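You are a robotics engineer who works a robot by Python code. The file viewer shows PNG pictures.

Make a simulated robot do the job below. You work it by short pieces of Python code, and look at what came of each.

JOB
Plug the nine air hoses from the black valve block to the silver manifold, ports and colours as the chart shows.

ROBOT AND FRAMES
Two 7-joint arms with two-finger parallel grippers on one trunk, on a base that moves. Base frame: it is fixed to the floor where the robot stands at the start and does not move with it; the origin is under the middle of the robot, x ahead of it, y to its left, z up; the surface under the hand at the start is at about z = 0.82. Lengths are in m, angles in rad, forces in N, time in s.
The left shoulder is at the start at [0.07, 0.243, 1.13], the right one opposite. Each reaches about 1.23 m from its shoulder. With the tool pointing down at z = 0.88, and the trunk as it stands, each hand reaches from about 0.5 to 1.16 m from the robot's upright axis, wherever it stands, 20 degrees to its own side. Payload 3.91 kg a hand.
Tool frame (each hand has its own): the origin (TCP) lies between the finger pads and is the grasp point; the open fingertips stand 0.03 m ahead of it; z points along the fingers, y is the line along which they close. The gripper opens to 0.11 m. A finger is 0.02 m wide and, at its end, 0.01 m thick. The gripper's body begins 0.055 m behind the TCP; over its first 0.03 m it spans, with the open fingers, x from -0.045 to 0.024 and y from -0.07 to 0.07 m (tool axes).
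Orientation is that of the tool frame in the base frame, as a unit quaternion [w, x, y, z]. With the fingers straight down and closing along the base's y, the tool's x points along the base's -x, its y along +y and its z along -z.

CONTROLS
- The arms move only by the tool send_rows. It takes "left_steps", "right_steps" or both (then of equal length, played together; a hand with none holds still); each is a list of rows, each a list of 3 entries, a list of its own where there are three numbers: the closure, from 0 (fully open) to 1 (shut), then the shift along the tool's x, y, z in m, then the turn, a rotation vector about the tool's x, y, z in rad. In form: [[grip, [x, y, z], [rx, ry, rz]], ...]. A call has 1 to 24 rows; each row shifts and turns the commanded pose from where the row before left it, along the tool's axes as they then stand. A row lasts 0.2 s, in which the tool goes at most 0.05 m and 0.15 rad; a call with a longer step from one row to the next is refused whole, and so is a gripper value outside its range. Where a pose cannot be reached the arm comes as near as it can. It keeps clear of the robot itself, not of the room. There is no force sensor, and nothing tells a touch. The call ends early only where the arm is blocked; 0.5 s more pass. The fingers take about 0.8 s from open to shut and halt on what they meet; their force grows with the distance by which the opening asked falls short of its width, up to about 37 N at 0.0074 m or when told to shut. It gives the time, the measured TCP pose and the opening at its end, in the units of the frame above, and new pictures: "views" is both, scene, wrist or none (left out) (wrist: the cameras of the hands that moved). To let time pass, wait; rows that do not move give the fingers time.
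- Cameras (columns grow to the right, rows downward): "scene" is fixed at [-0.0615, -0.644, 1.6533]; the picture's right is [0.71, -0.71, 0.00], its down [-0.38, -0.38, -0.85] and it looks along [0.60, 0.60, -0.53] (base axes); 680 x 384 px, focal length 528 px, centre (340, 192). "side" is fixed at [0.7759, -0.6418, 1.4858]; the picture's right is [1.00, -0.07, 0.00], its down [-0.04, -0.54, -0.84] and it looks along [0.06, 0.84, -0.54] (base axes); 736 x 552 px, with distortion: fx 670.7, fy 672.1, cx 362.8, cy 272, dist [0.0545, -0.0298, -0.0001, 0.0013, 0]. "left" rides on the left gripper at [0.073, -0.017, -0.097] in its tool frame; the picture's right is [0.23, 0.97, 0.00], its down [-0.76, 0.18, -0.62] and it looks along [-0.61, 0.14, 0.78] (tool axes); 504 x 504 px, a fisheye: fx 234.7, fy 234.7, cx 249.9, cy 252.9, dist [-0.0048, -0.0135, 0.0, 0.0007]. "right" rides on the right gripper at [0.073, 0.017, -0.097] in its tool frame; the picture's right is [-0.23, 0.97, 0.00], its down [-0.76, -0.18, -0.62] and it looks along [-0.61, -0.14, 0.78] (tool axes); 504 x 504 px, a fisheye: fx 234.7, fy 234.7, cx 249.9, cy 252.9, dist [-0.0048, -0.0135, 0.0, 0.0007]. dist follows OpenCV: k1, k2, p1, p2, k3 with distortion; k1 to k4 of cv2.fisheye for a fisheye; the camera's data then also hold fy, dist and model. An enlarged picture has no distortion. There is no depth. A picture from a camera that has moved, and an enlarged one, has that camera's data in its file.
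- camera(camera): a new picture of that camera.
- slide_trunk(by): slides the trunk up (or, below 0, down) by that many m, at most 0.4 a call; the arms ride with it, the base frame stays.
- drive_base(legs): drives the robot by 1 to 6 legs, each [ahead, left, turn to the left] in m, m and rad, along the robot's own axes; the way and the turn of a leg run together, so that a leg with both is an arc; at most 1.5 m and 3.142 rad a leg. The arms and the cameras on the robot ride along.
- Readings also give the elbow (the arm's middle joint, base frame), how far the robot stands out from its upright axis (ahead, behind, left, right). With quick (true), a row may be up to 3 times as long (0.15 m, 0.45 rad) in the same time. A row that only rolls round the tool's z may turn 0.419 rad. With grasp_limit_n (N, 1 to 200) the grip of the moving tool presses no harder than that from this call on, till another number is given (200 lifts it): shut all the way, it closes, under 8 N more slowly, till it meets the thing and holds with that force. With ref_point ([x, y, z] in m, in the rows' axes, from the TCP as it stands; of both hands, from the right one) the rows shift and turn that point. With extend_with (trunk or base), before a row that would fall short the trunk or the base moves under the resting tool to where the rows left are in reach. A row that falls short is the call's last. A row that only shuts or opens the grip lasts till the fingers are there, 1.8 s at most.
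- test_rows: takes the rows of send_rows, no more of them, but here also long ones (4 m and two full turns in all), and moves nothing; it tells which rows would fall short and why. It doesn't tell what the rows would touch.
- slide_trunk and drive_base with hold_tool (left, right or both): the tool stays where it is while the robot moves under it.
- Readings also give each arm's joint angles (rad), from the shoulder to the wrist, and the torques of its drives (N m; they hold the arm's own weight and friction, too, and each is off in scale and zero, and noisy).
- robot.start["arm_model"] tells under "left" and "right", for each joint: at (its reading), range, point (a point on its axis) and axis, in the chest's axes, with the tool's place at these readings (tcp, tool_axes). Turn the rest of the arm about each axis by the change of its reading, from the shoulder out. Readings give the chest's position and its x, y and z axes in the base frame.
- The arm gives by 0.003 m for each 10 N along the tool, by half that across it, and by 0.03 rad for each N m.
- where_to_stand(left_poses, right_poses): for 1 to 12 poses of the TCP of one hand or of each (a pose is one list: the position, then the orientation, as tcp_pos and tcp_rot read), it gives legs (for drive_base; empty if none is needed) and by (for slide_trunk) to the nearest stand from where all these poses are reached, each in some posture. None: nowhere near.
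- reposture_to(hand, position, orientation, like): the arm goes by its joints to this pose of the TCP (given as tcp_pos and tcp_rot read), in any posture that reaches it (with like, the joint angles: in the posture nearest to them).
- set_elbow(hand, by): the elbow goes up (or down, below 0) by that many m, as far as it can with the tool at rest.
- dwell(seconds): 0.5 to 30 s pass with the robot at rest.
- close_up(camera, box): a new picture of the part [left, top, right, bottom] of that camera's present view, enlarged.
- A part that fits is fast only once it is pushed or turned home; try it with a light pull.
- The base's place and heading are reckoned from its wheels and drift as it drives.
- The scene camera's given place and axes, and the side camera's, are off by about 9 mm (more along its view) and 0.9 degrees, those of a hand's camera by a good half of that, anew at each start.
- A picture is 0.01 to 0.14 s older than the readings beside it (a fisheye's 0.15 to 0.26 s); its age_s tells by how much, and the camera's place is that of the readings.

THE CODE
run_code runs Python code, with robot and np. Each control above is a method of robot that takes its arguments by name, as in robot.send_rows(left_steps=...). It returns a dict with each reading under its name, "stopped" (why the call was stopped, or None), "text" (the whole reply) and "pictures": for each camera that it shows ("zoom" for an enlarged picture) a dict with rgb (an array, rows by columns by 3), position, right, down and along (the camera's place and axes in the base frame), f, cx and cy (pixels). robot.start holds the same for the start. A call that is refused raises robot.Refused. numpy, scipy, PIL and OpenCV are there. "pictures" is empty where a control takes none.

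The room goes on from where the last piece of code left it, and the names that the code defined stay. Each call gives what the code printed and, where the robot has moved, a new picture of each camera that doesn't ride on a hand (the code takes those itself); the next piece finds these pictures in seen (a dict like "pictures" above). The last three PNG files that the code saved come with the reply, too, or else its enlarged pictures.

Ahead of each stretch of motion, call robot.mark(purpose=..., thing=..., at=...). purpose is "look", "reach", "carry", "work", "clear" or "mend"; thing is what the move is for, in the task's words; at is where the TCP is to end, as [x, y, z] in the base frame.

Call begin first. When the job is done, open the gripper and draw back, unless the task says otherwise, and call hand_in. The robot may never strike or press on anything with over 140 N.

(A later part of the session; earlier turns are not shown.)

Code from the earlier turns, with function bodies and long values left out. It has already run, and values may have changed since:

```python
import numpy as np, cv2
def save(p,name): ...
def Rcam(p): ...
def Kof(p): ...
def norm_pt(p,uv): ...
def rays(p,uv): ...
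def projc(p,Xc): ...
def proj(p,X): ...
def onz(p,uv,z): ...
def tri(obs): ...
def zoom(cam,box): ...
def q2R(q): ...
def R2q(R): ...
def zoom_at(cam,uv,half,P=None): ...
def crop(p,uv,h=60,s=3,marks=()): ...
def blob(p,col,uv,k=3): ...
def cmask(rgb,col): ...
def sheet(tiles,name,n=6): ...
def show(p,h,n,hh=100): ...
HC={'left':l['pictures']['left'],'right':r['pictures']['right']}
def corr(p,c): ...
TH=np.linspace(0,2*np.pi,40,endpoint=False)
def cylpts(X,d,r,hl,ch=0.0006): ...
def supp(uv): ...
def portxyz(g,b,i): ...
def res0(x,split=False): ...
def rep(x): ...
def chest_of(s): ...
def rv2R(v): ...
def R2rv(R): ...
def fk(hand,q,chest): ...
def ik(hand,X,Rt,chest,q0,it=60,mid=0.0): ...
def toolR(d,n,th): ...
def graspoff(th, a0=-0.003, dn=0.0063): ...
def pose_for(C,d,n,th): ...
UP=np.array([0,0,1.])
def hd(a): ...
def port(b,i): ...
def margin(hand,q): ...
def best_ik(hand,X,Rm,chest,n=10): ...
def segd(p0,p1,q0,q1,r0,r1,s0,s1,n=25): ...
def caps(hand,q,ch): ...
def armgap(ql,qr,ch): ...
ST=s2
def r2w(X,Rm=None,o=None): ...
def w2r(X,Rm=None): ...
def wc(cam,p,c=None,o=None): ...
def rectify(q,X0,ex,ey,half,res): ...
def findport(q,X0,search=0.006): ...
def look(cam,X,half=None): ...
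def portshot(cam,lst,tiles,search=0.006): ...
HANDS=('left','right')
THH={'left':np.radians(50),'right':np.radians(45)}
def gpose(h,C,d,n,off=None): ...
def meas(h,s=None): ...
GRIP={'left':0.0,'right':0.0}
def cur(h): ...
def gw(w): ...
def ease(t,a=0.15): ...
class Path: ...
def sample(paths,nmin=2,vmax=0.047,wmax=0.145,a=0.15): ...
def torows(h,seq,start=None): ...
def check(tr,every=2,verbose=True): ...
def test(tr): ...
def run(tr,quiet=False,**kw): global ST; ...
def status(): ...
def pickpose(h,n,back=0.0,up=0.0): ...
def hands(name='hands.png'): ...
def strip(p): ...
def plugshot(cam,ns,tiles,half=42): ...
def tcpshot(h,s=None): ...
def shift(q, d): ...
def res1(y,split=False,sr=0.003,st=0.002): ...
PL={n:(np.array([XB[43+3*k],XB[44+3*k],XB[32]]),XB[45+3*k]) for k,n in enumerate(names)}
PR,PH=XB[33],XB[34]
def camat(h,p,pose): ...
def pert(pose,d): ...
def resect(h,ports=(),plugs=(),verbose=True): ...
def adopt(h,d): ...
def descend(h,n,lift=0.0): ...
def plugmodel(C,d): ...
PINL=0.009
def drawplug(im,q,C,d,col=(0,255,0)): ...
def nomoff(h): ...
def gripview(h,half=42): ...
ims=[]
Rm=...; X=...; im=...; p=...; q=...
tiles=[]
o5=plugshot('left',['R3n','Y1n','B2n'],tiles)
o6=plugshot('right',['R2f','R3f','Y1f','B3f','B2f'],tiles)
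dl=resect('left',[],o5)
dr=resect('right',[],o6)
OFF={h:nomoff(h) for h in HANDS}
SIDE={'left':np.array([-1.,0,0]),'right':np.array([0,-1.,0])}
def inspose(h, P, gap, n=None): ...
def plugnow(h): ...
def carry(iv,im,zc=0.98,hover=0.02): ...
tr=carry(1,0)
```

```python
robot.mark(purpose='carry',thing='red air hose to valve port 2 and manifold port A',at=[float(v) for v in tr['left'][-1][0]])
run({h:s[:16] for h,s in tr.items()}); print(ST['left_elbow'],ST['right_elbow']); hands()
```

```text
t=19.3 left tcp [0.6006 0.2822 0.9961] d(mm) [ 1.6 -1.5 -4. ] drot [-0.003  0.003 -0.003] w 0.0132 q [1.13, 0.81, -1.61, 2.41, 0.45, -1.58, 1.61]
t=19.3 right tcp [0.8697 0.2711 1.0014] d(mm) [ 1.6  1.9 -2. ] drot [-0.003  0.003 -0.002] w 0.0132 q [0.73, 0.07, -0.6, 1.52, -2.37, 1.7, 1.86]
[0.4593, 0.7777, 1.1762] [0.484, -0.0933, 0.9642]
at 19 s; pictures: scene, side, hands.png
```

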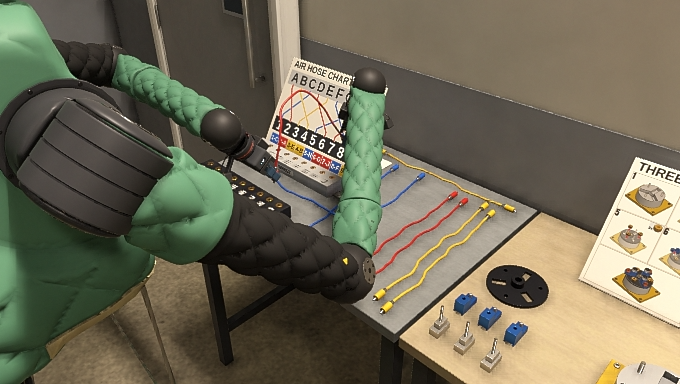

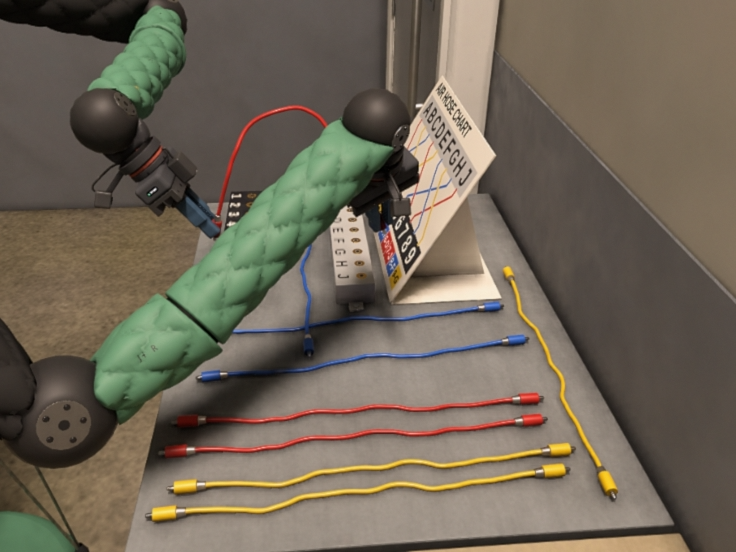

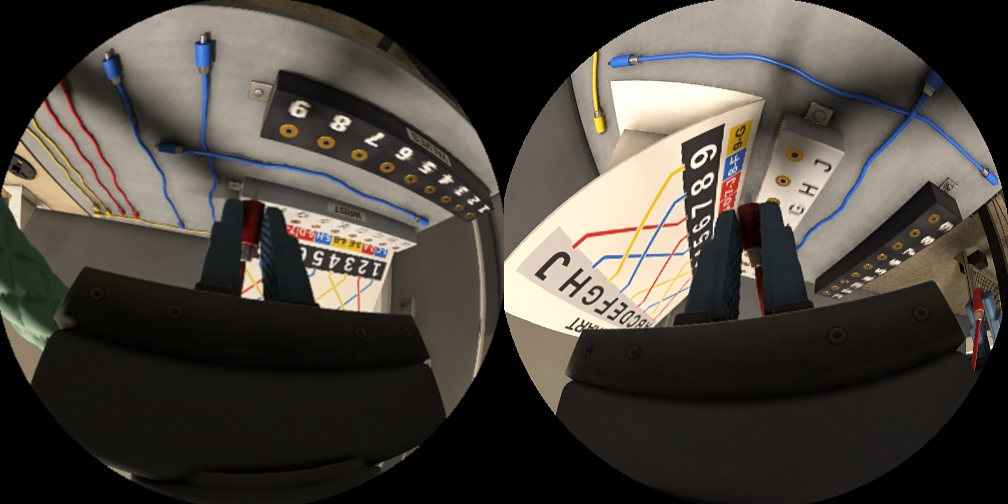

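```python
rest={h:s[16:] for h,s in tr.items()}
ch=chest_of(ST); q=np.array(ST['right_joint angles'])
for Xw,Rw,g in rest['right'][::3]+rest['right'][-1:]:
    q,e=ik('right',*w2r(Xw,Rw),ch,q); P=fk('right',q,ch)[2]; print(q.round(2),P[3].round(3),P[4].round(3),P[5].round(3))
```

```text
[ 0.72  0.01 -0.59  1.48 -2.36  1.68  1.93] [ 0.482 -0.059  0.963] [0.615 0.026 1.008] [0.849 0.212 1.168]
[ 0.7  -0.19 -0.55  1.32 -2.39  1.55  2.16] [0.464 0.049 0.964] [0.598 0.138 0.998] [0.846 0.322 1.14 ]
[ 0.7  -0.35 -0.53  1.13 -2.43  1.39  2.27] [0.45  0.132 0.987] [0.583 0.228 1.003] [0.838 0.423 1.112]
[ 0.73 -0.4  -0.54  1.01 -2.44  1.31  2.25] [0.452 0.156 1.003] [0.581 0.256 1.006] [0.838 0.462 1.09 ]
[ 0.73 -0.4  -0.57  0.92 -2.41  1.23  2.21] [0.453 0.157 1.005] [0.581 0.258 0.994] [0.838 0.474 1.048]
[ 0.73 -0.4  -0.58  0.92 -2.41  1.22  2.21] [0.452 0.157 1.004] [0.58  0.258 0.992] [0.837 0.474 1.044]
at 19 s; pictures: none, as the robot has not moved
```

```python
ST=robot.set_elbow(hand='right',by=0.15); print(ST['right_elbow']); status()
check(rest,2); test(rest)
run(rest); print(ST['left_elbow'],ST['right_elbow']); hands()
ims=[]
for h in HANDS:
    c,d=OFF[h]; X,Rm=cur(h); p=look(h,X+Rm@(c+0.014*d),50); q=camat(h,p,(X,Rm)); im=(255*(p['rgb']/255.)**0.7).astype(np.uint8); drawplug(im,q,X+Rm@c,Rm@d)
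    for b in (0,1):
        for i in range(9):
            cv2.polylines(im,[np.round(proj(q,port(b,i)+0.009*np.c_[np.cos(TH),np.sin(TH),0*TH])*8).astype(np.int32)],True,(255,0,255),1,cv2.LINE_AA,3)
    ims.append(im)
save(np.hstack(ims),'a.png')
```

```text
[0.5628, -0.2268, 1.1156]
t=20.9 left tcp [0.6005 0.2827 0.9961] d(mm) [ 1.5 -1.  -4. ] drot [-0.003  0.003 -0.003] w 0.0132 q [1.13, 0.82, -1.61, 2.41, 0.44, -1.58, 1.61]
t=20.9 right tcp [0.8697 0.2701 1.0023] d(mm) [ 1.6  0.9 -1.1] drot [-0.005  0.003  0.001] w 0.0132 q [1.08, 0.35, -1.18, 1.53, -1.91, 1.3, 2.11]
rows 14 gap [ 0.121  6.     4.    10.   ] margins {'left': 0.07, 'right': 0.18} {'left': [1.01, 1.4, -1.74, 2.25, -0.04, -0.85, 1.62], 'right': [0.95, -0.22, -1.12, 0.91, -1.89, 0.97, 2.39]}
every row is in reach
t=24.7 left tcp [0.6176 0.5897 0.9041] d(mm) [ 1.1 -0.9 -4.4] drot [-0.003  0.006 -0.008] w 0.0132 q [0.97, 1.4, -1.7, 2.26, -0.03, -0.86, 1.61]
t=24.7 right tcp [0.8384 0.6136 0.906 ] d(mm) [-0.5  2.3 -4. ] drot [-0.006  0.001  0.001] w 0.0132 q [0.95, -0.2, -1.12, 0.95, -1.9, 0.97, 2.41]
[0.2049, 0.9361, 1.2709] [0.5353, 0.0668, 1.0576]
at 25 s; pictures: scene, side, hands.png, a.png
```

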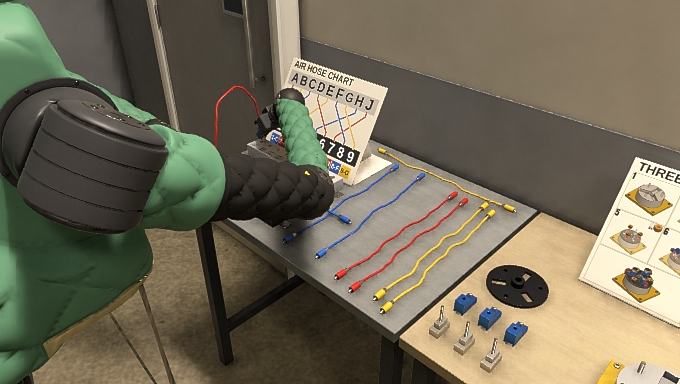

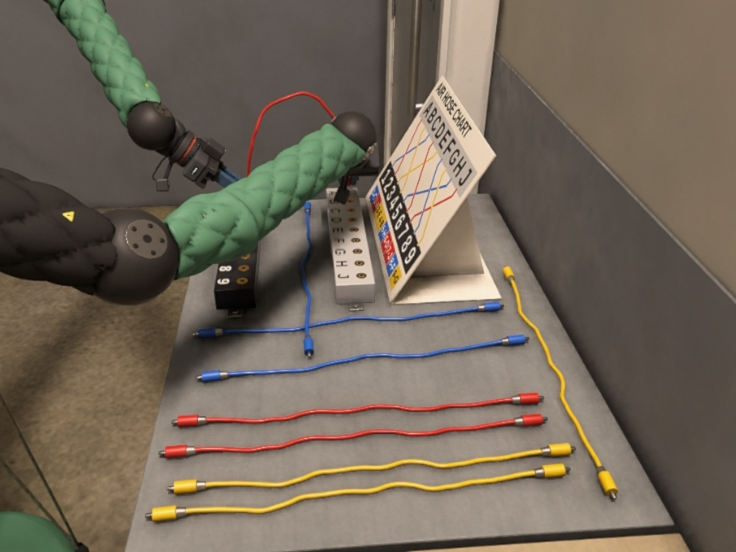

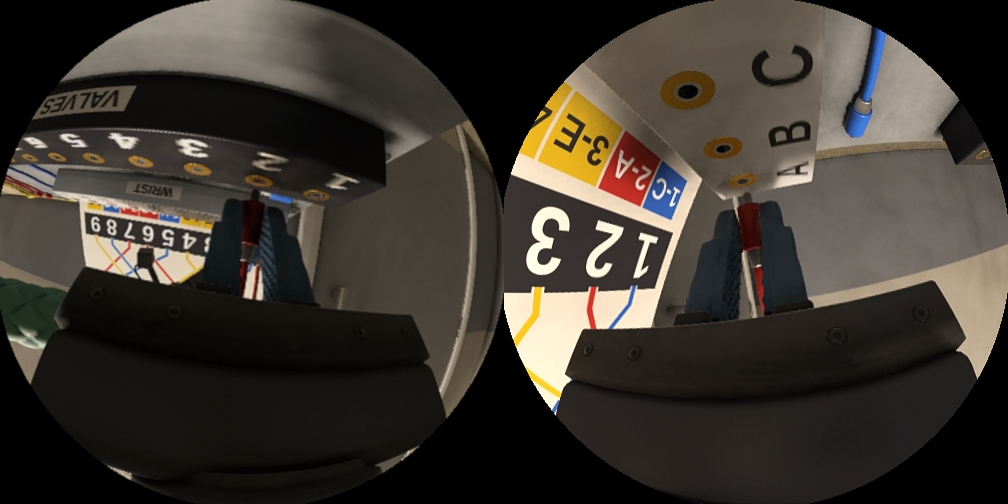

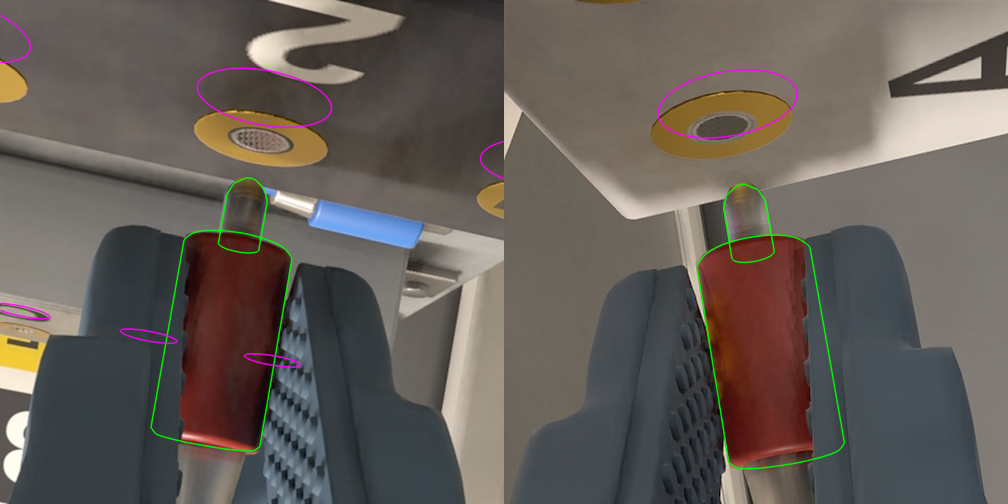

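```python
def setoff(h,n,d,pose):
    X,Rm=pert(pose,d); c=Rm.T@(PL[n][0]-X); a=Rm.T@hd(PL[n][1]); c[1]=0; a[1]=0; OFF[h]=(c,a/np.linalg.norm(a))
    c0,a0=nomoff(h); n0=np.array([a0[2],0,-a0[0]]); print(h,'plug in hand: along %.1f up %.1f mm, tilt %.3f'%((c-c0)@a0*1000,(c-c0)@n0*1000,OFF[h][1]@n0))
setoff('left','R1n',dl,pickpose('left','R1n')); setoff('right','R1f',dr,pickpose('right','R1f'))
def portshot(h,lst,tiles,pose,search=0.006):
    obs=[]
    for b,i in lst:
        P=port(b,i)
        if HC.get(h) is None: HC[h]=robot.camera(camera=h)['pictures'][h]
        dist=np.linalg.norm(P-HC[h]['position']); uv0=proj(camat(h,HC[h],pose),P)[0]
        p=zoom_at(h,uv0,float(np.clip(234*0.022/dist,36,80))); X,uv,t=findport(camat(h,p,pose),P,search)
        cv2.putText(t,f'{h[0]} {b},{i}',(2,12),0,0.45,(255,255,255),1); tiles.append(t); obs.append((strip(p),b,i,uv))
    return obs
def locate(h,lst,tiles,verbose=True):
    o=portshot(h,lst,[],meas(h),0.007); d=resect(h,o,verbose=False)
    o=portshot(h,lst,tiles,pert(cur(h),d),0.002); d=resect(h,o,verbose=verbose)
    if verbose: print('  res',[(proj(camat(h,p,pert(cur(h),d)),port(b,i))[0]-uv).round(1).tolist() for p,b,i,uv in o])
    return d
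def plugerr(h,d,P):
    X,Rm=pert(cur(h),d); c,a=OFF[h]; tip=X+Rm@(c+(PH+PINL)*a); sh=X+Rm@(c+PH*a)
    print(h,'tip-port mm',((tip-P)*1000).round(1),'shoulder gap %.1f'%((sh-P)[2]*1000),'axis',(Rm@a).round(3))
def insview(h,d,half=50,draw=True):
    c,a=OFF[h]; X,Rm=pert(cur(h),d); p=look(h,X+Rm@(c+0.012*a),half); q=camat(h,p,(X,Rm)); im=(255*(p['rgb']/255.)**0.7).astype(np.uint8)
    if draw:
        drawplug(im,q,X+Rm@c,Rm@a)
        for i in range(9): cv2.polylines(im,[np.round(proj(q,port(0 if h=='left' else 1,i)+0.009*np.c_[np.cos(TH),np.sin(TH),0*TH])*8).astype(np.int32)],True,(255,0,255),1,cv2.LINE_AA,3)
    return im
tiles=[]
D={'left':locate('left',[(0,i) for i in range(7)],tiles),'right':locate('right',[(1,0),(1,1),(1,2)],tiles)}
sheet(tiles,'b.png',7)
plugerr('left',D['left'],port(0,1)); plugerr('right',D['right'],port(1,0))
save(np.hstack([insview(h,D[h]) for h in HANDS]),'a.png')
```

```text
left plug in hand: along -0.1 up 1.1 mm, tilt -0.008
right plug in hand: along -0.2 up 0.2 mm, tilt 0.005
left true-cmd: rot [-0.0045  0.0057 -0.0048] mm [-0.3 -0.3 -5.2] rms 0.26
  res [[0.2, -0.7], [0.5, -0.0], [-0.4, -0.2], [-0.3, 0.3], [-0.2, 0.4], [0.4, 0.6], [0.1, 0.5]]
right true-cmd: rot [-0.0056  0.0012  0.0001] mm [-0.9  2.4 -3.6] rms 0.2
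  res [[-0.5, 0.1], [0.3, 0.0], [0.4, -0.1]]
left tip-port mm [-1.4 -0.6  5.7] shoulder gap 14.7 axis [ 0.002 -0.005 -1.   ]
right tip-port mm [-0.9  1.9  7.5] shoulder gap 16.5 axis [-0.001 -0.011 -1.   ]
at 25 s; pictures: b.png, a.png
```

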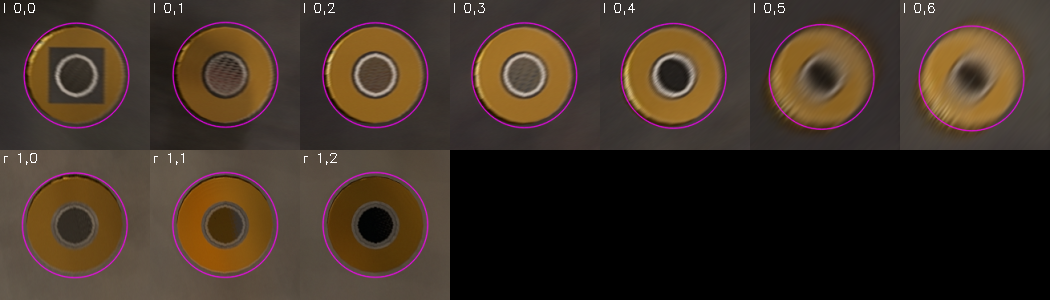

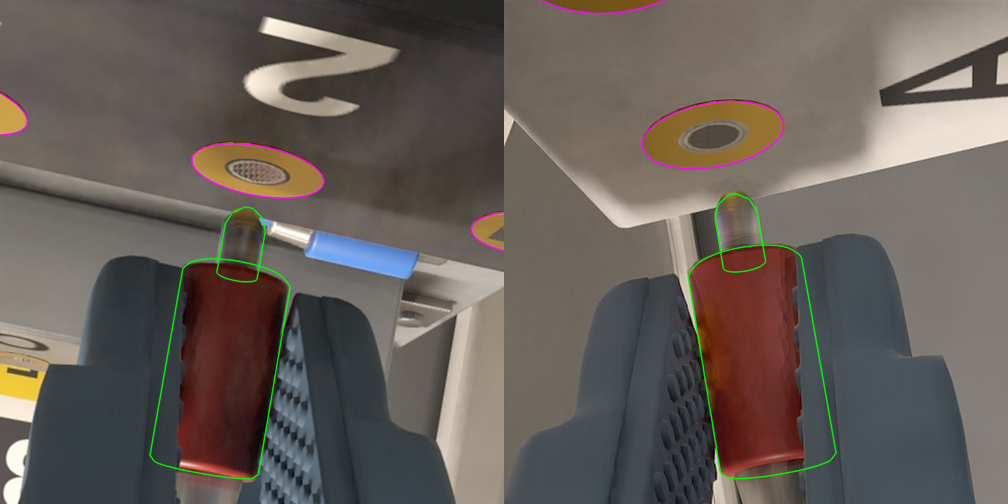

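```python
for h in HANDS: adopt(h,D[h])
TG={'left':port(0,1),'right':port(1,0)}
def goto_gap(gaps,n=2,hs=HANDS,hold=1,dxy=None):
    tr={}
    for h in hs:
        g=gaps[h] if isinstance(gaps,dict) else gaps
        P=TG[h]+(np.r_[dxy[h],0] if dxy and h in dxy else 0)
        X1,R1=inspose(h,P,g); X0,R0=cur(h); seq=[]
        for k in range(1,n+1): seq.append((np.r_[X1[:2],X0[2]+(X1[2]-X0[2])*k/n],R1,GRIP[h]))
        tr[h]=seq+[seq[-1]]*hold
    return run(tr)
robot.mark(purpose='carry',thing='red air hose plugs into valve port 2 and manifold port A',at=[float(v) for v in inspose('left',TG['left'],0)[0]])
goto_gap(0.0105)
LST={'left':[(0,i) for i in (0,2,3,4,5)],'right':[(1,0),(1,1),(1,2)]}
def survey(hs=HANDS,name='a.png',draw=True):
    tiles=[]
    for h in hs: D[h]=locate(h,LST[h],tiles); plugerr(h,D[h],TG[h])
    top=np.hstack([insview(h,D[h],draw=draw) for h in hs]); t=np.hstack([cv2.resize(a,(100,100)) for a in tiles]); W=top.shape[1]
    t=np.pad(t,((0,0),(0,max(0,W-t.shape[1])),(0,0)))[:,:W]; save(np.vstack([top,t]),name)
survey()
```

```text
t=26.2 left tcp [0.6207 0.5891 0.8995] d(mm) [ 3.  -1.5  0.4] drot [ 0.001 -0.007  0.003] w 0.0132 q [0.97, 1.39, -1.7, 2.26, -0.04, -0.87, 1.62]
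t=26.2 right tcp [0.8414 0.6095 0.9008] d(mm) [ 2.5 -1.9  0.6] drot [ 0.002  0.003 -0.   ] w 0.0132 q [0.94, -0.2, -1.12, 0.95, -1.89, 0.96, 2.39]
left true-cmd: rot [-0.0002 -0.0064  0.0032] mm [ 0.5 -0.3  0.3] rms 0.26
  res [[0.6, -0.4], [-0.3, -0.0], [-0.2, 0.3], [-0.2, 0.2], [0.7, 0.6]]
left tip-port mm [ 0.8 -0.2  2. ] shoulder gap 11.0 axis [ 0.006 -0.    -1.   ]
right true-cmd: rot [ 0.0017  0.0028 -0.0002] mm [ 1.1 -1.7  0.6] rms 0.12
  res [[0.1, 0.2], [-0.2, -0.0], [0.3, -0.2]]
right tip-port mm [ 1.  -1.6  2.2] shoulder gap 11.2 axis [-0.003  0.002 -1.   ]
at 26 s; pictures: scene, side, a.png
```

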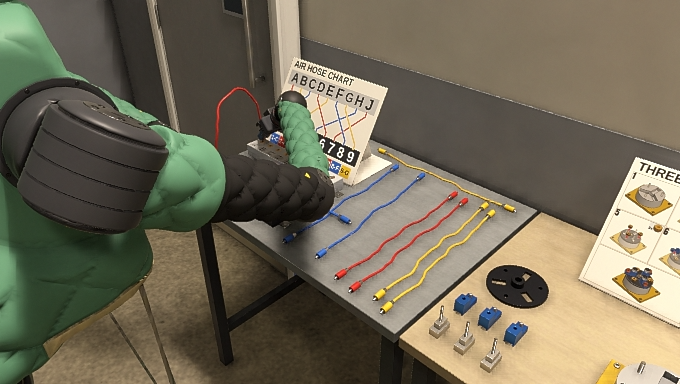

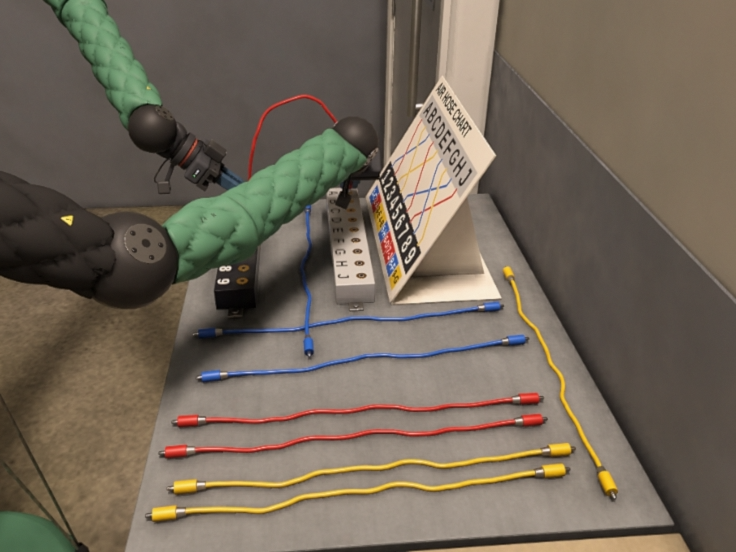

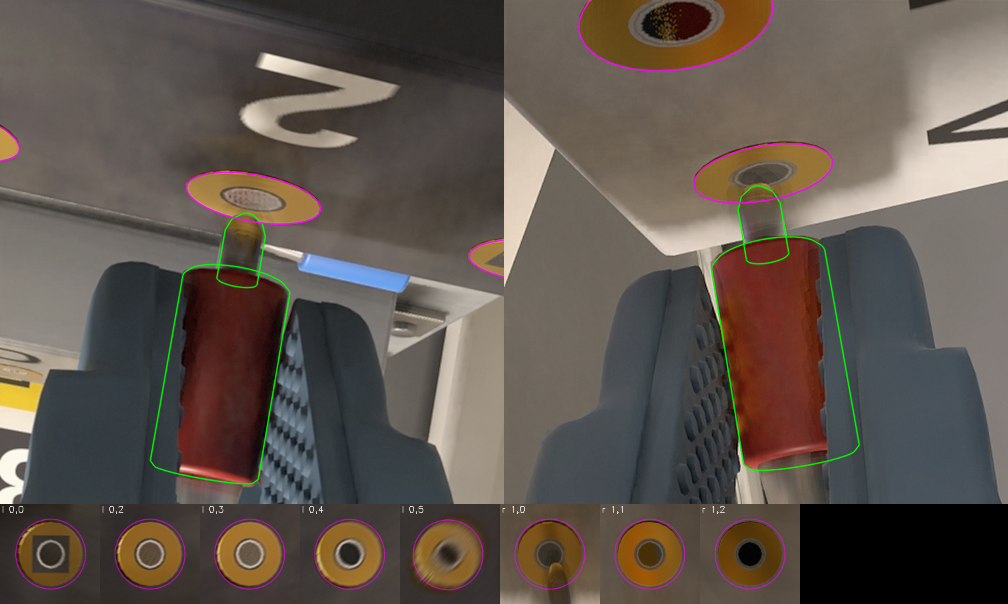

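```python
ST=robot.dwell(seconds=1.0); HC['left']=HC['right']=None; status(); survey()
```

```text
t=27.2 left tcp [0.6203 0.5887 0.8998] d(mm) [ 2.6 -1.9  0.7] drot [ 0.001 -0.007  0.003] w 0.0132 q [0.97, 1.39, -1.7, 2.26, -0.04, -0.87, 1.62]
t=27.2 right tcp [0.8412 0.6096 0.9009] d(mm) [ 2.3 -1.8  0.7] drot [0.002 0.002 0.003] w 0.0132 q [0.94, -0.2, -1.12, 0.95, -1.89, 0.96, 2.39]
left true-cmd: rot [ 0.0001 -0.0064  0.0032] mm [ 0.6 -0.8  0.8] rms 0.27
  res [[0.5, -0.2], [-0.2, -0.1], [-0.4, 0.0], [-0.1, 0.2], [0.8, 0.7]]
left tip-port mm [ 0.8 -0.7  2.4] shoulder gap 11.4 axis [ 0.006  0.    -1.   ]
right true-cmd: rot [0.0018 0.0018 0.0018] mm [ 0.9 -1.6  0.7] rms 0.25
  res [[0.1, 0.3], [-0.5, -0.1], [0.7, -0.3]]
right tip-port mm [ 0.8 -1.5  2.3] shoulder gap 11.3 axis [-0.002  0.002 -1.   ]
at 27 s; pictures: scene, side, a.png
```

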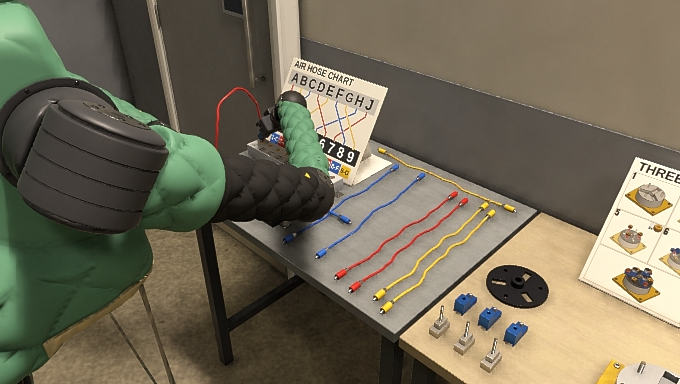

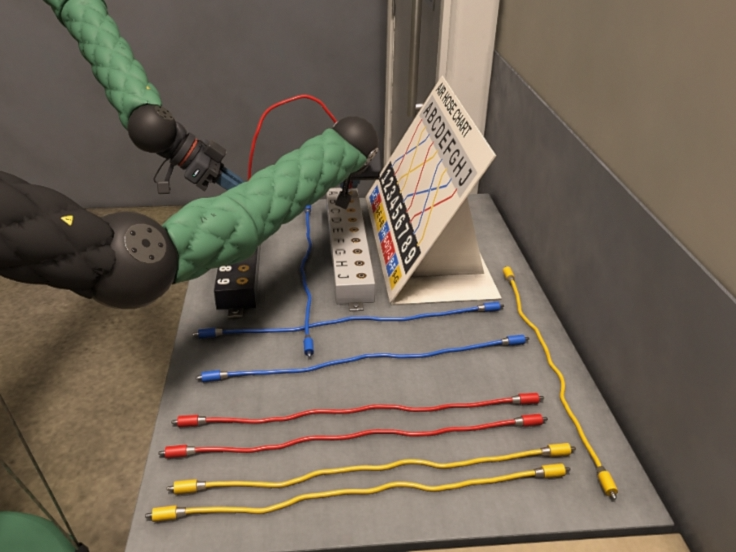

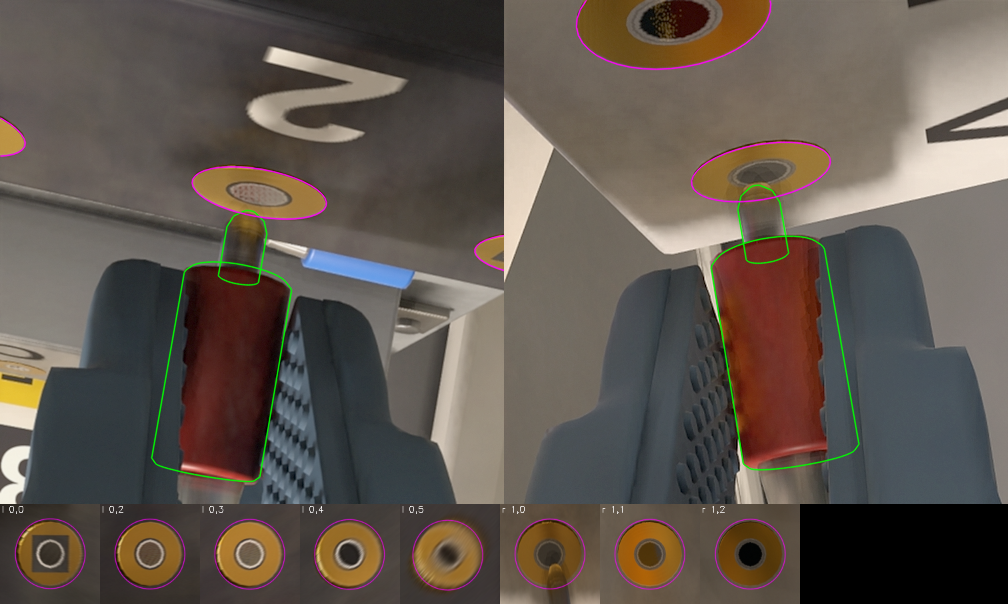

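```python
for h in HANDS: adopt(h,D[h]*0.55)
LST={'left':[(0,i) for i in (0,2,3,4,5)],'right':[(1,1),(1,2)]}
goto_gap(0.004,n=3); survey()
```

```text
t=28.3 left tcp [0.6205 0.5904 0.8941] d(mm) [ 2.8 -0.2  1.5] drot [ 0.002 -0.003  0.001] w 0.0132 q [0.96, 1.38, -1.7, 2.25, -0.05, -0.87, 1.62]
t=28.3 right tcp [0.8405 0.61   0.8966] d(mm) [ 1.6 -1.4  2.9] drot [0.002 0.002 0.004] w 0.0132 q [0.94, -0.2, -1.12, 0.93, -1.89, 0.96, 2.38]
left true-cmd: rot [-0.0003 -0.0023  0.0009] mm [0.2 0.1 2.1] rms 0.24
  res [[0.1, -0.6], [0.4, 0.1], [-0.2, 0.3], [-0.5, 0.4], [-0.1, 0.4]]
left tip-port mm [ 0.3  0.1 -2.8] shoulder gap 6.2 axis [ 0.002 -0.    -1.   ]
right true-cmd: rot [0.0021 0.0014 0.0031] mm [ 0.1 -0.3  2.7] rms 0.15
  res [[-0.2, 0.1], [0.4, -0.1]]
right tip-port mm [-0.  -0.2 -2.3] shoulder gap 6.7 axis [-0.001  0.002 -1.   ]
at 28 s; pictures: scene, side, a.png
```

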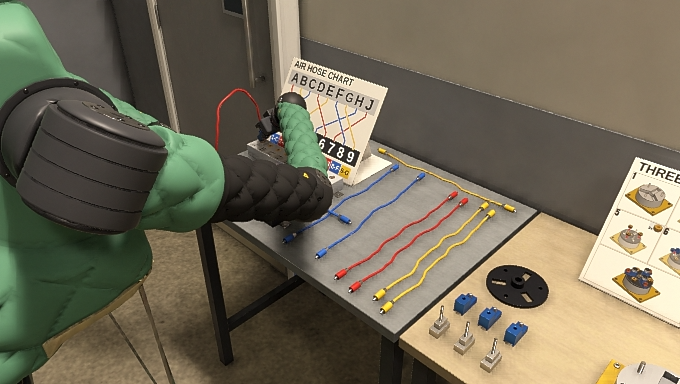

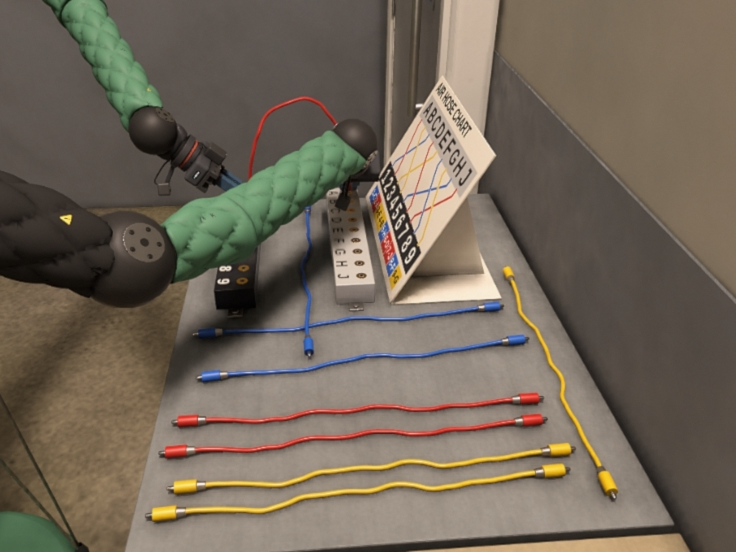

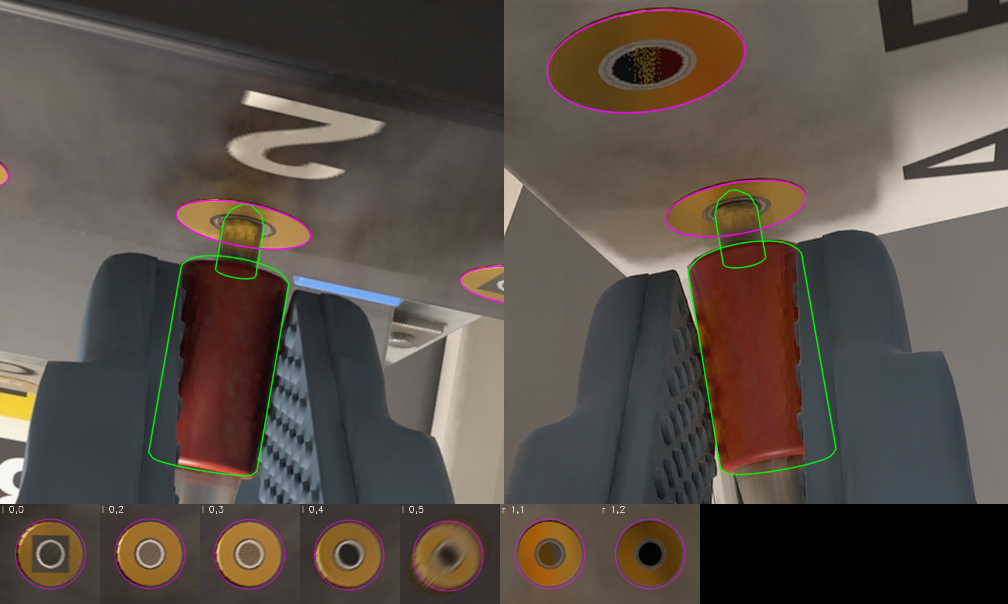

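```python
robot.mark(purpose='work',thing='press the red plugs home in ports 2 and A',at=[float(v) for v in inspose('left',TG['left'],0)[0]])
goto_gap(-0.0045,n=3); survey()
```

```text
t=29.3 left tcp [0.6197 0.5894 0.8872] d(mm) [ 2.  -1.2  3.1] drot [ 0.003 -0.009  0.004] w 0.0132 q [0.97, 1.37, -1.72, 2.23, -0.07, -0.87, 1.65]
t=29.3 right tcp [0.8407 0.6103 0.8884] d(mm) [ 1.8 -1.1  3.2] drot [ 0.005  0.003 -0.   ] w 0.0132 q [0.93, -0.21, -1.12, 0.91, -1.88, 0.95, 2.36]
left true-cmd: rot [ 0.0021 -0.0083  0.0034] mm [-0. -0.  5.] rms 0.13
  res [[0.3, 0.0], [-0.1, -0.0], [-0.2, 0.1], [-0.1, 0.1], [0.3, 0.3]]
left tip-port mm [ 0.3  0.1 -8.3] shoulder gap 0.7 axis [ 0.008  0.002 -1.   ]
right true-cmd: rot [ 0.005   0.0028 -0.0003] mm [ 0.2 -0.4  4.8] rms 0.19
  res [[-0.1, 0.4], [0.2, -0.3]]
right tip-port mm [ 0.1 -0.2 -8.6] shoulder gap 0.4 axis [-0.003  0.005 -1.   ]
at 29 s; pictures: scene, side, a.png
```

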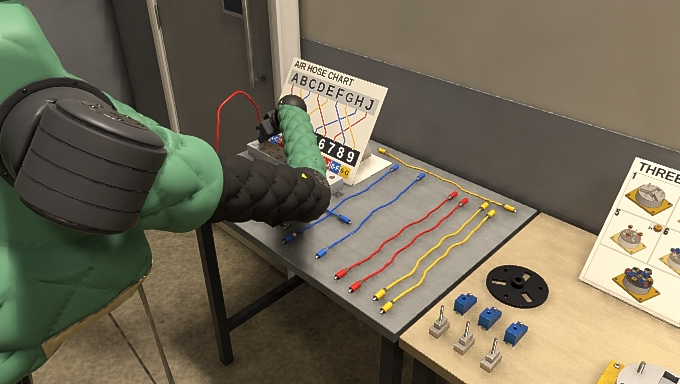

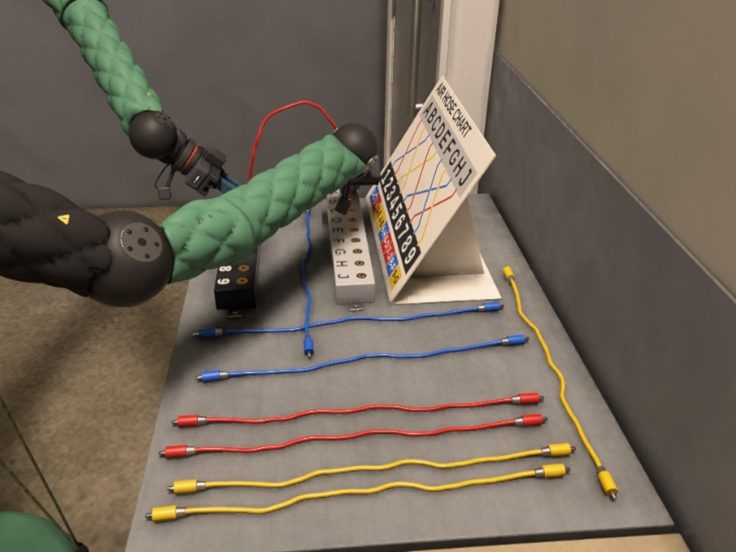

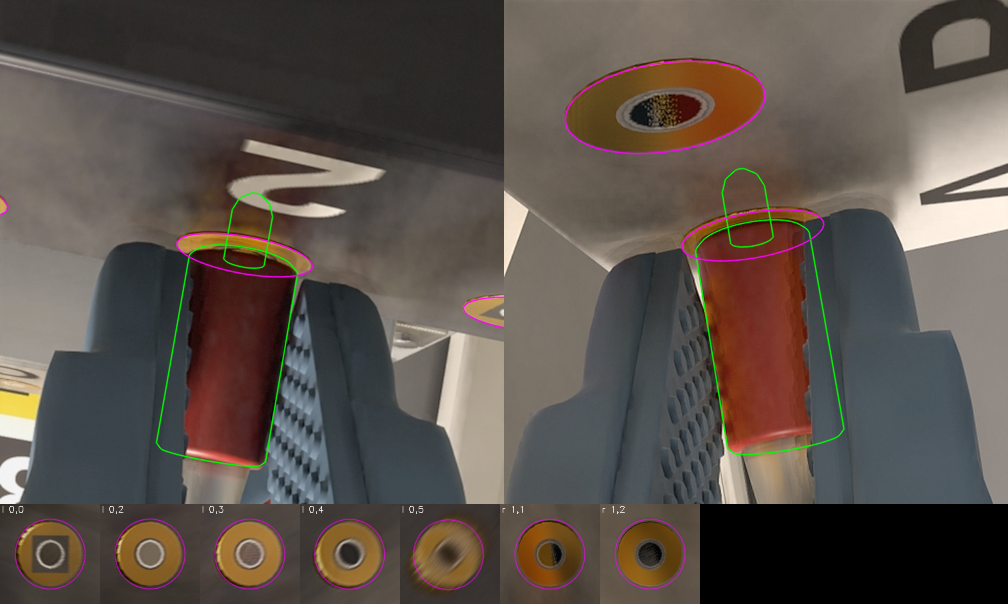

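```python
goto_gap(-0.007,n=1); survey()
```

```text
t=29.7 left tcp [0.6196 0.5893 0.887 ] d(mm) [ 1.9 -1.3  5.4] drot [ 0.005 -0.013  0.003] w 0.0132 q [0.97, 1.37, -1.72, 2.23, -0.08, -0.87, 1.65]
t=29.7 right tcp [0.8406 0.6102 0.8883] d(mm) [ 1.7 -1.2  5.6] drot [0.006 0.001 0.001] w 0.0132 q [0.93, -0.21, -1.11, 0.91, -1.88, 0.94, 2.35]
left true-cmd: rot [ 0.0022 -0.0126  0.003 ] mm [-0.2 -0.   5.9] rms 0.24
  res [[0.6, -0.4], [-0.3, -0.1], [-0.2, 0.4], [-0.1, 0.5], [0.3, 0.6]]
left tip-port mm [ 0.3  0.1 -9.9] shoulder gap -0.9 axis [ 0.013  0.002 -1.   ]
right true-cmd: rot [0.0056 0.0012 0.0006] mm [ 0.1 -0.6  6.5] rms 0.11
  res [[0.2, 0.2], [-0.1, -0.1]]
right tip-port mm [ 0.1 -0.4 -9.3] shoulder gap -0.3 axis [-0.001  0.006 -1.   ]
at 30 s; pictures: scene, side, a.png
```

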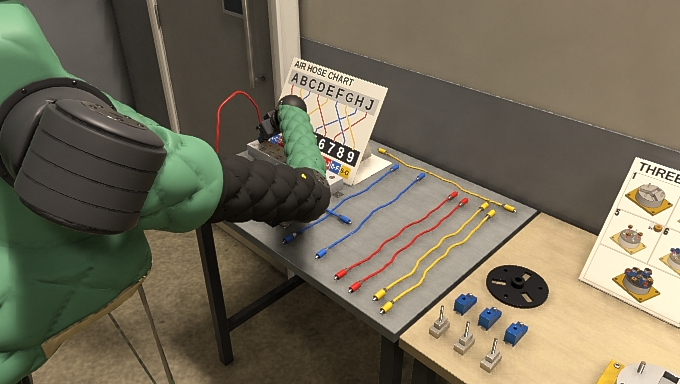

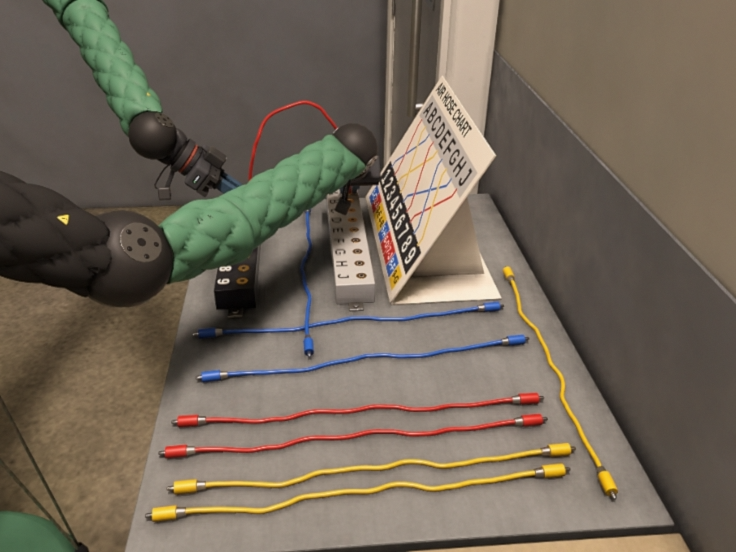

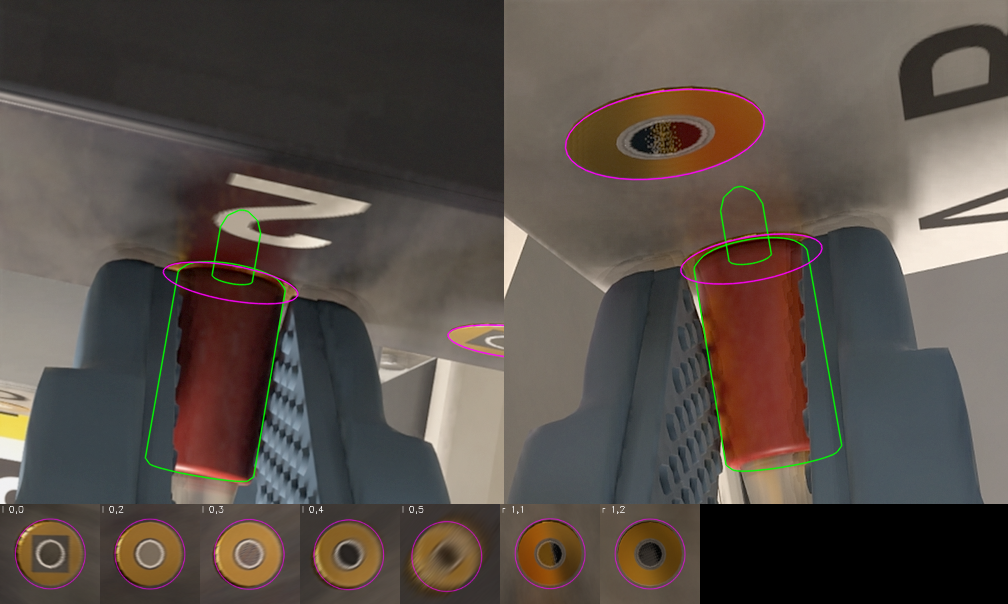

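```python
robot.mark(purpose='work',thing='light pull on the red plugs in ports 2 and A',at=[float(v) for v in inspose('left',TG['left'],0.0015)[0]])
goto_gap(0.0017,n=2,hold=3); survey()
```

```text
t=30.8 left tcp [0.6202 0.5896 0.8876] d(mm) [ 2.5 -1.  -2.7] drot [-0.     0.006  0.   ] w 0.0132 q [0.98, 1.38, -1.72, 2.24, -0.05, -0.87, 1.63]
t=30.8 right tcp [0.8408 0.6107 0.8887] d(mm) [ 1.9 -0.7 -2.7] drot [-0.006  0.007  0.002] w 0.0132 q [0.94, -0.2, -1.12, 0.92, -1.89, 0.96, 2.38]
left true-cmd: rot [-0.0012  0.0057  0.0005] mm [ 0.3  0.2 -2.3] rms 0.24
  res [[0.3, -0.3], [-0.0, -0.3], [-0.0, 0.3], [-0.4, 0.5], [0.4, 0.6]]
left tip-port mm [ 0.1  0.1 -9.7] shoulder gap -0.7 axis [-0.006 -0.001 -1.   ]
right true-cmd: rot [-0.0053  0.0065  0.0015] mm [ 0.4 -0.1 -1.9] rms 0.14
  res [[0.3, -0.2], [-0.2, 0.2]]
right tip-port mm [ 0.1 -0.3 -9.3] shoulder gap -0.3 axis [-0.006 -0.005 -1.   ]
at 31 s; pictures: scene, side, a.png
```

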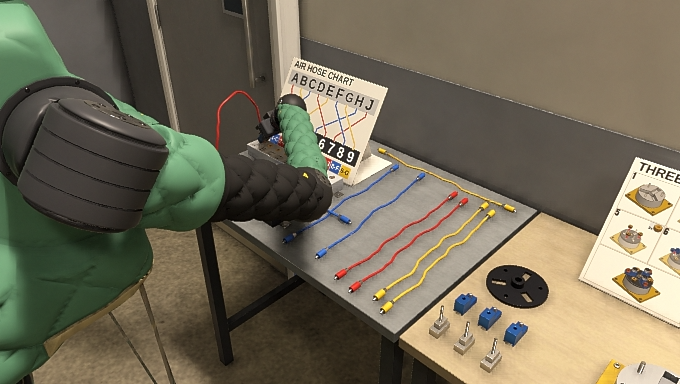

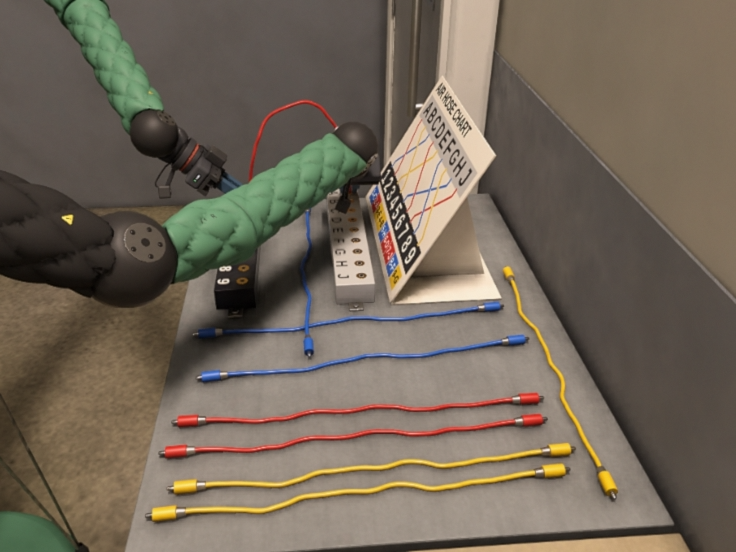

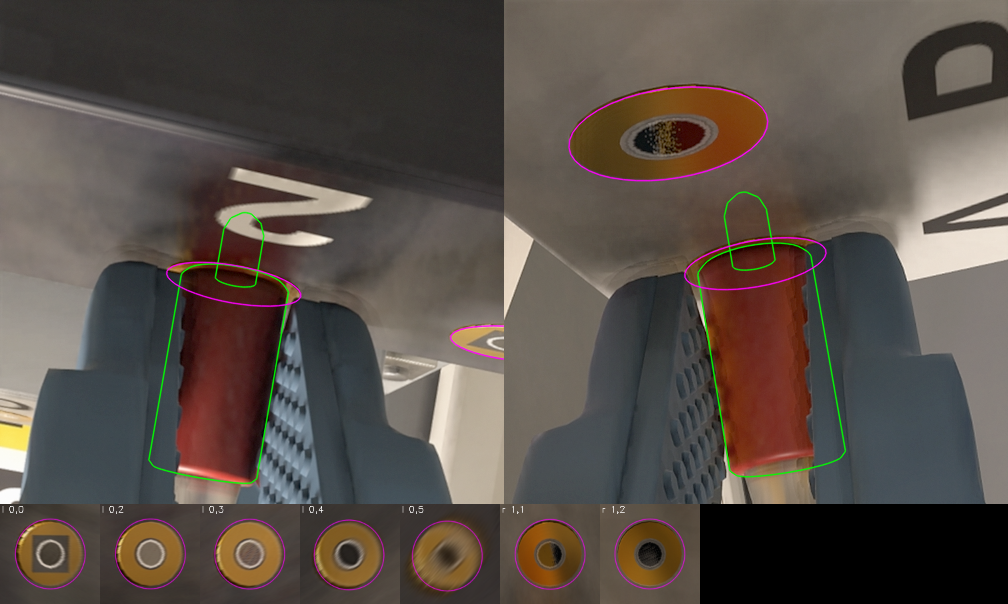

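```python
def release(hs=HANDS,back=0.035,w=0.026):
    tr={}
    for h in hs:
        X,Rm=inspose(h,TG[h],-0.0003); z=Rm[:,2]
        tr[h]=[(X,Rm,GRIP[h]),(X,Rm,gw(w))]+[(X-z*back*k,Rm,gw(w)) for k in (0.25,0.65,1.0)]
    return tr
tr=release()
robot.mark(purpose='clear',thing='red air hose 2-A',at=[float(v) for v in tr['left'][-1][0]])
run(tr)
ims=[]
for h in HANDS:
    p=look(h,TG[h]+0.012*UP,45); ims.append((255*(p['rgb']/255.)**0.7).astype(np.uint8))
save(np.hstack(ims),'a.png'); hands()
```

```text
t=32.5 left tcp [0.5921 0.5891 0.912 ] d(mm) [ 1.  -1.5  1. ] drot [-0.002  0.002 -0.001] w 0.026 q [0.97, 1.43, -1.71, 2.31, -0.05, -0.88, 1.62]
t=32.5 right tcp [0.8404 0.5867 0.9138] d(mm) [ 1.5  0.2 -0.2] drot [ 0.002 -0.001  0.001] w 0.0262 q [0.94, -0.15, -1.12, 1.03, -1.9, 0.98, 2.43]
at 32 s; pictures: scene, side, a.png, hands.png
```

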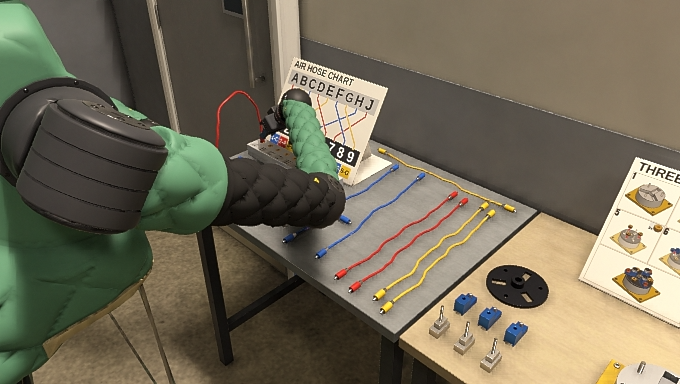

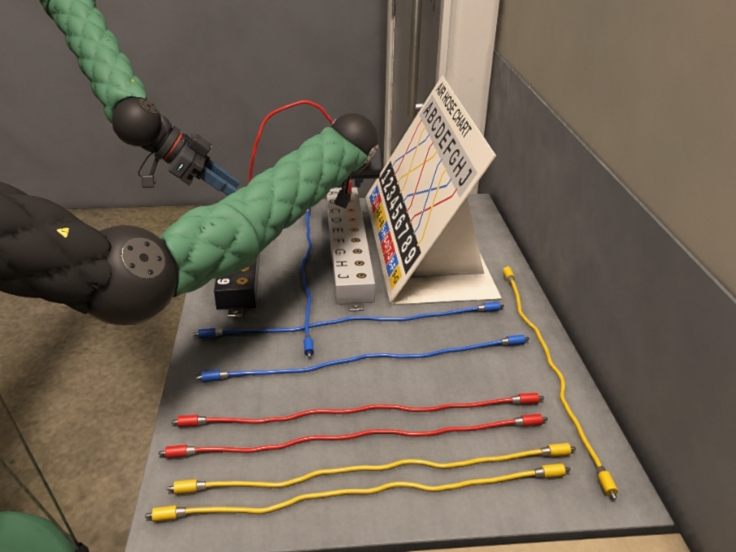

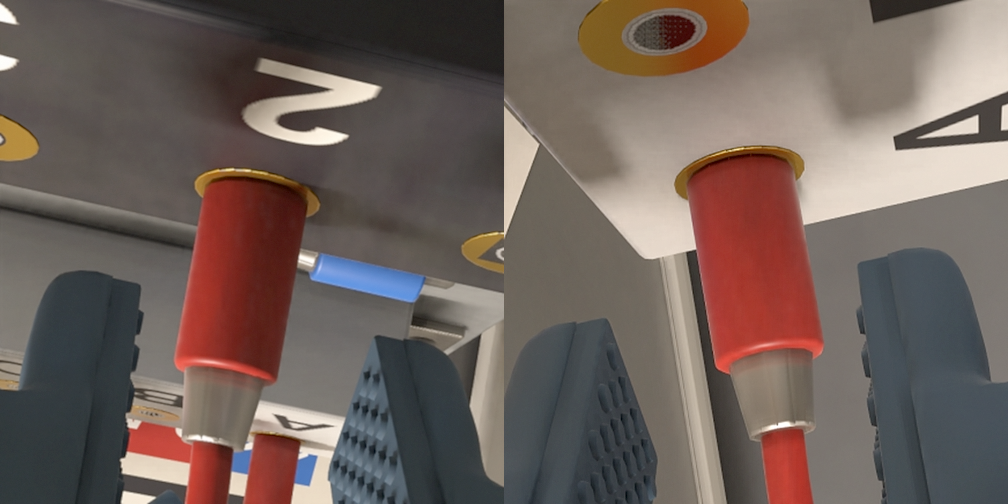

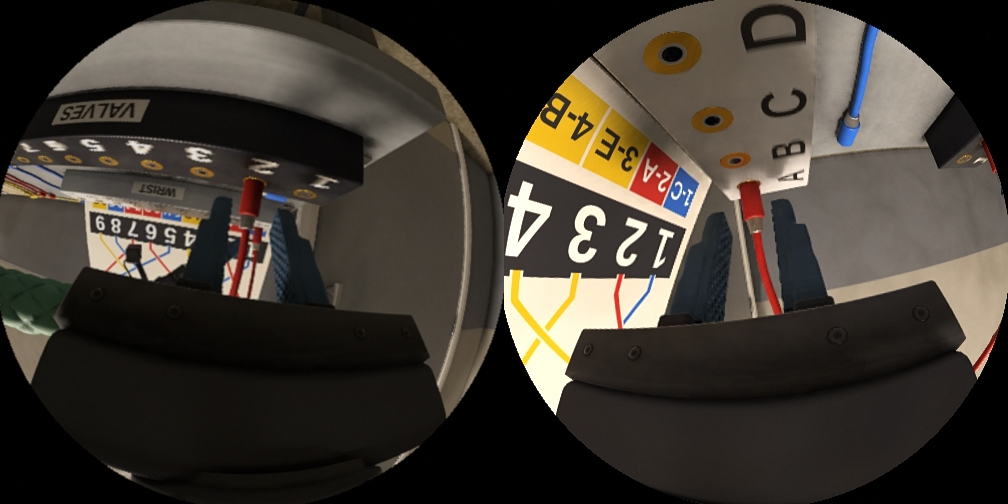

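```python
for h in HANDS: print(h,(fk(h,ST[h+'_joint angles'],chest_of(ST))[0]-np.array(ST[h+'_tcp_pos']))*1000,(fk(h,ST[h+'_joint angles'],chest_of(ST))[2][3]-np.array(ST[h+'_elbow']))*1000)
def caps(hand,q,ch):
    X,Rm,P,A=fk(hand,q,ch); sg=-1 if hand=='left' else 1
    f=lambda v:X+Rm@np.array(v)
    return [(P[2],P[3],.07,.055),(P[3],P[4],.052,.052),(P[4],P[5],.052,.037),(P[5],f([0,0,-0.1]),.043,.038),(f([0,-.048,-.078]),f([0,.048,-.078]),.03,.03),(f([.085,sg*.019,-.107]),f([.03,0,-.13]),.021,.008),(f([0,0,-.05]),f([0,0,.015]),.022,.02),(f([-.03,0,-.075]),f([-.03,0,-.1]),.022,.022)]
p=robot.camera(camera='side')['pictures']['side']; q=wc('side',p); im=p['rgb'].copy()
for h in HANDS:
    for a,b,r0,r1 in caps(h,ST[h+'_joint angles'],chest_of(ST)):
        for t in np.linspace(0,1,4):
            X=r2w(a+(b-a)*t); dep=(X-q['position'])@q['along']; u=proj(q,X)[0]
            cv2.circle(im,(int(u[0]),int(u[1])),int(670*(r0+(r1-r0)*t)/dep),(255,0,255),1)
ARCH=[]
def archpts(iv,im_,H=0.2):
    a,b=port(0,iv),port(1,im_); t=np.linspace(0,np.pi,40); u=(1-np.cos(t))/2; z=np.sin(t)**0.8*H
    return a+(b-a)*u[:,None]+z[:,None]*UP
ARCH.append(archpts(1,0)); cv2.polylines(im,[np.round(proj(q,ARCH[0])).astype(np.int32)],False,(0,255,0),1)
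save(im,'a.png')
```

```text
left [-4.6393 -1.4491  6.5097] [ 0.0209  5.4266 -1.1715]
right [-8.3767 -0.6398  8.6122] [1.0049 6.5952 1.1593]
at 32 s; pictures: a.png
```

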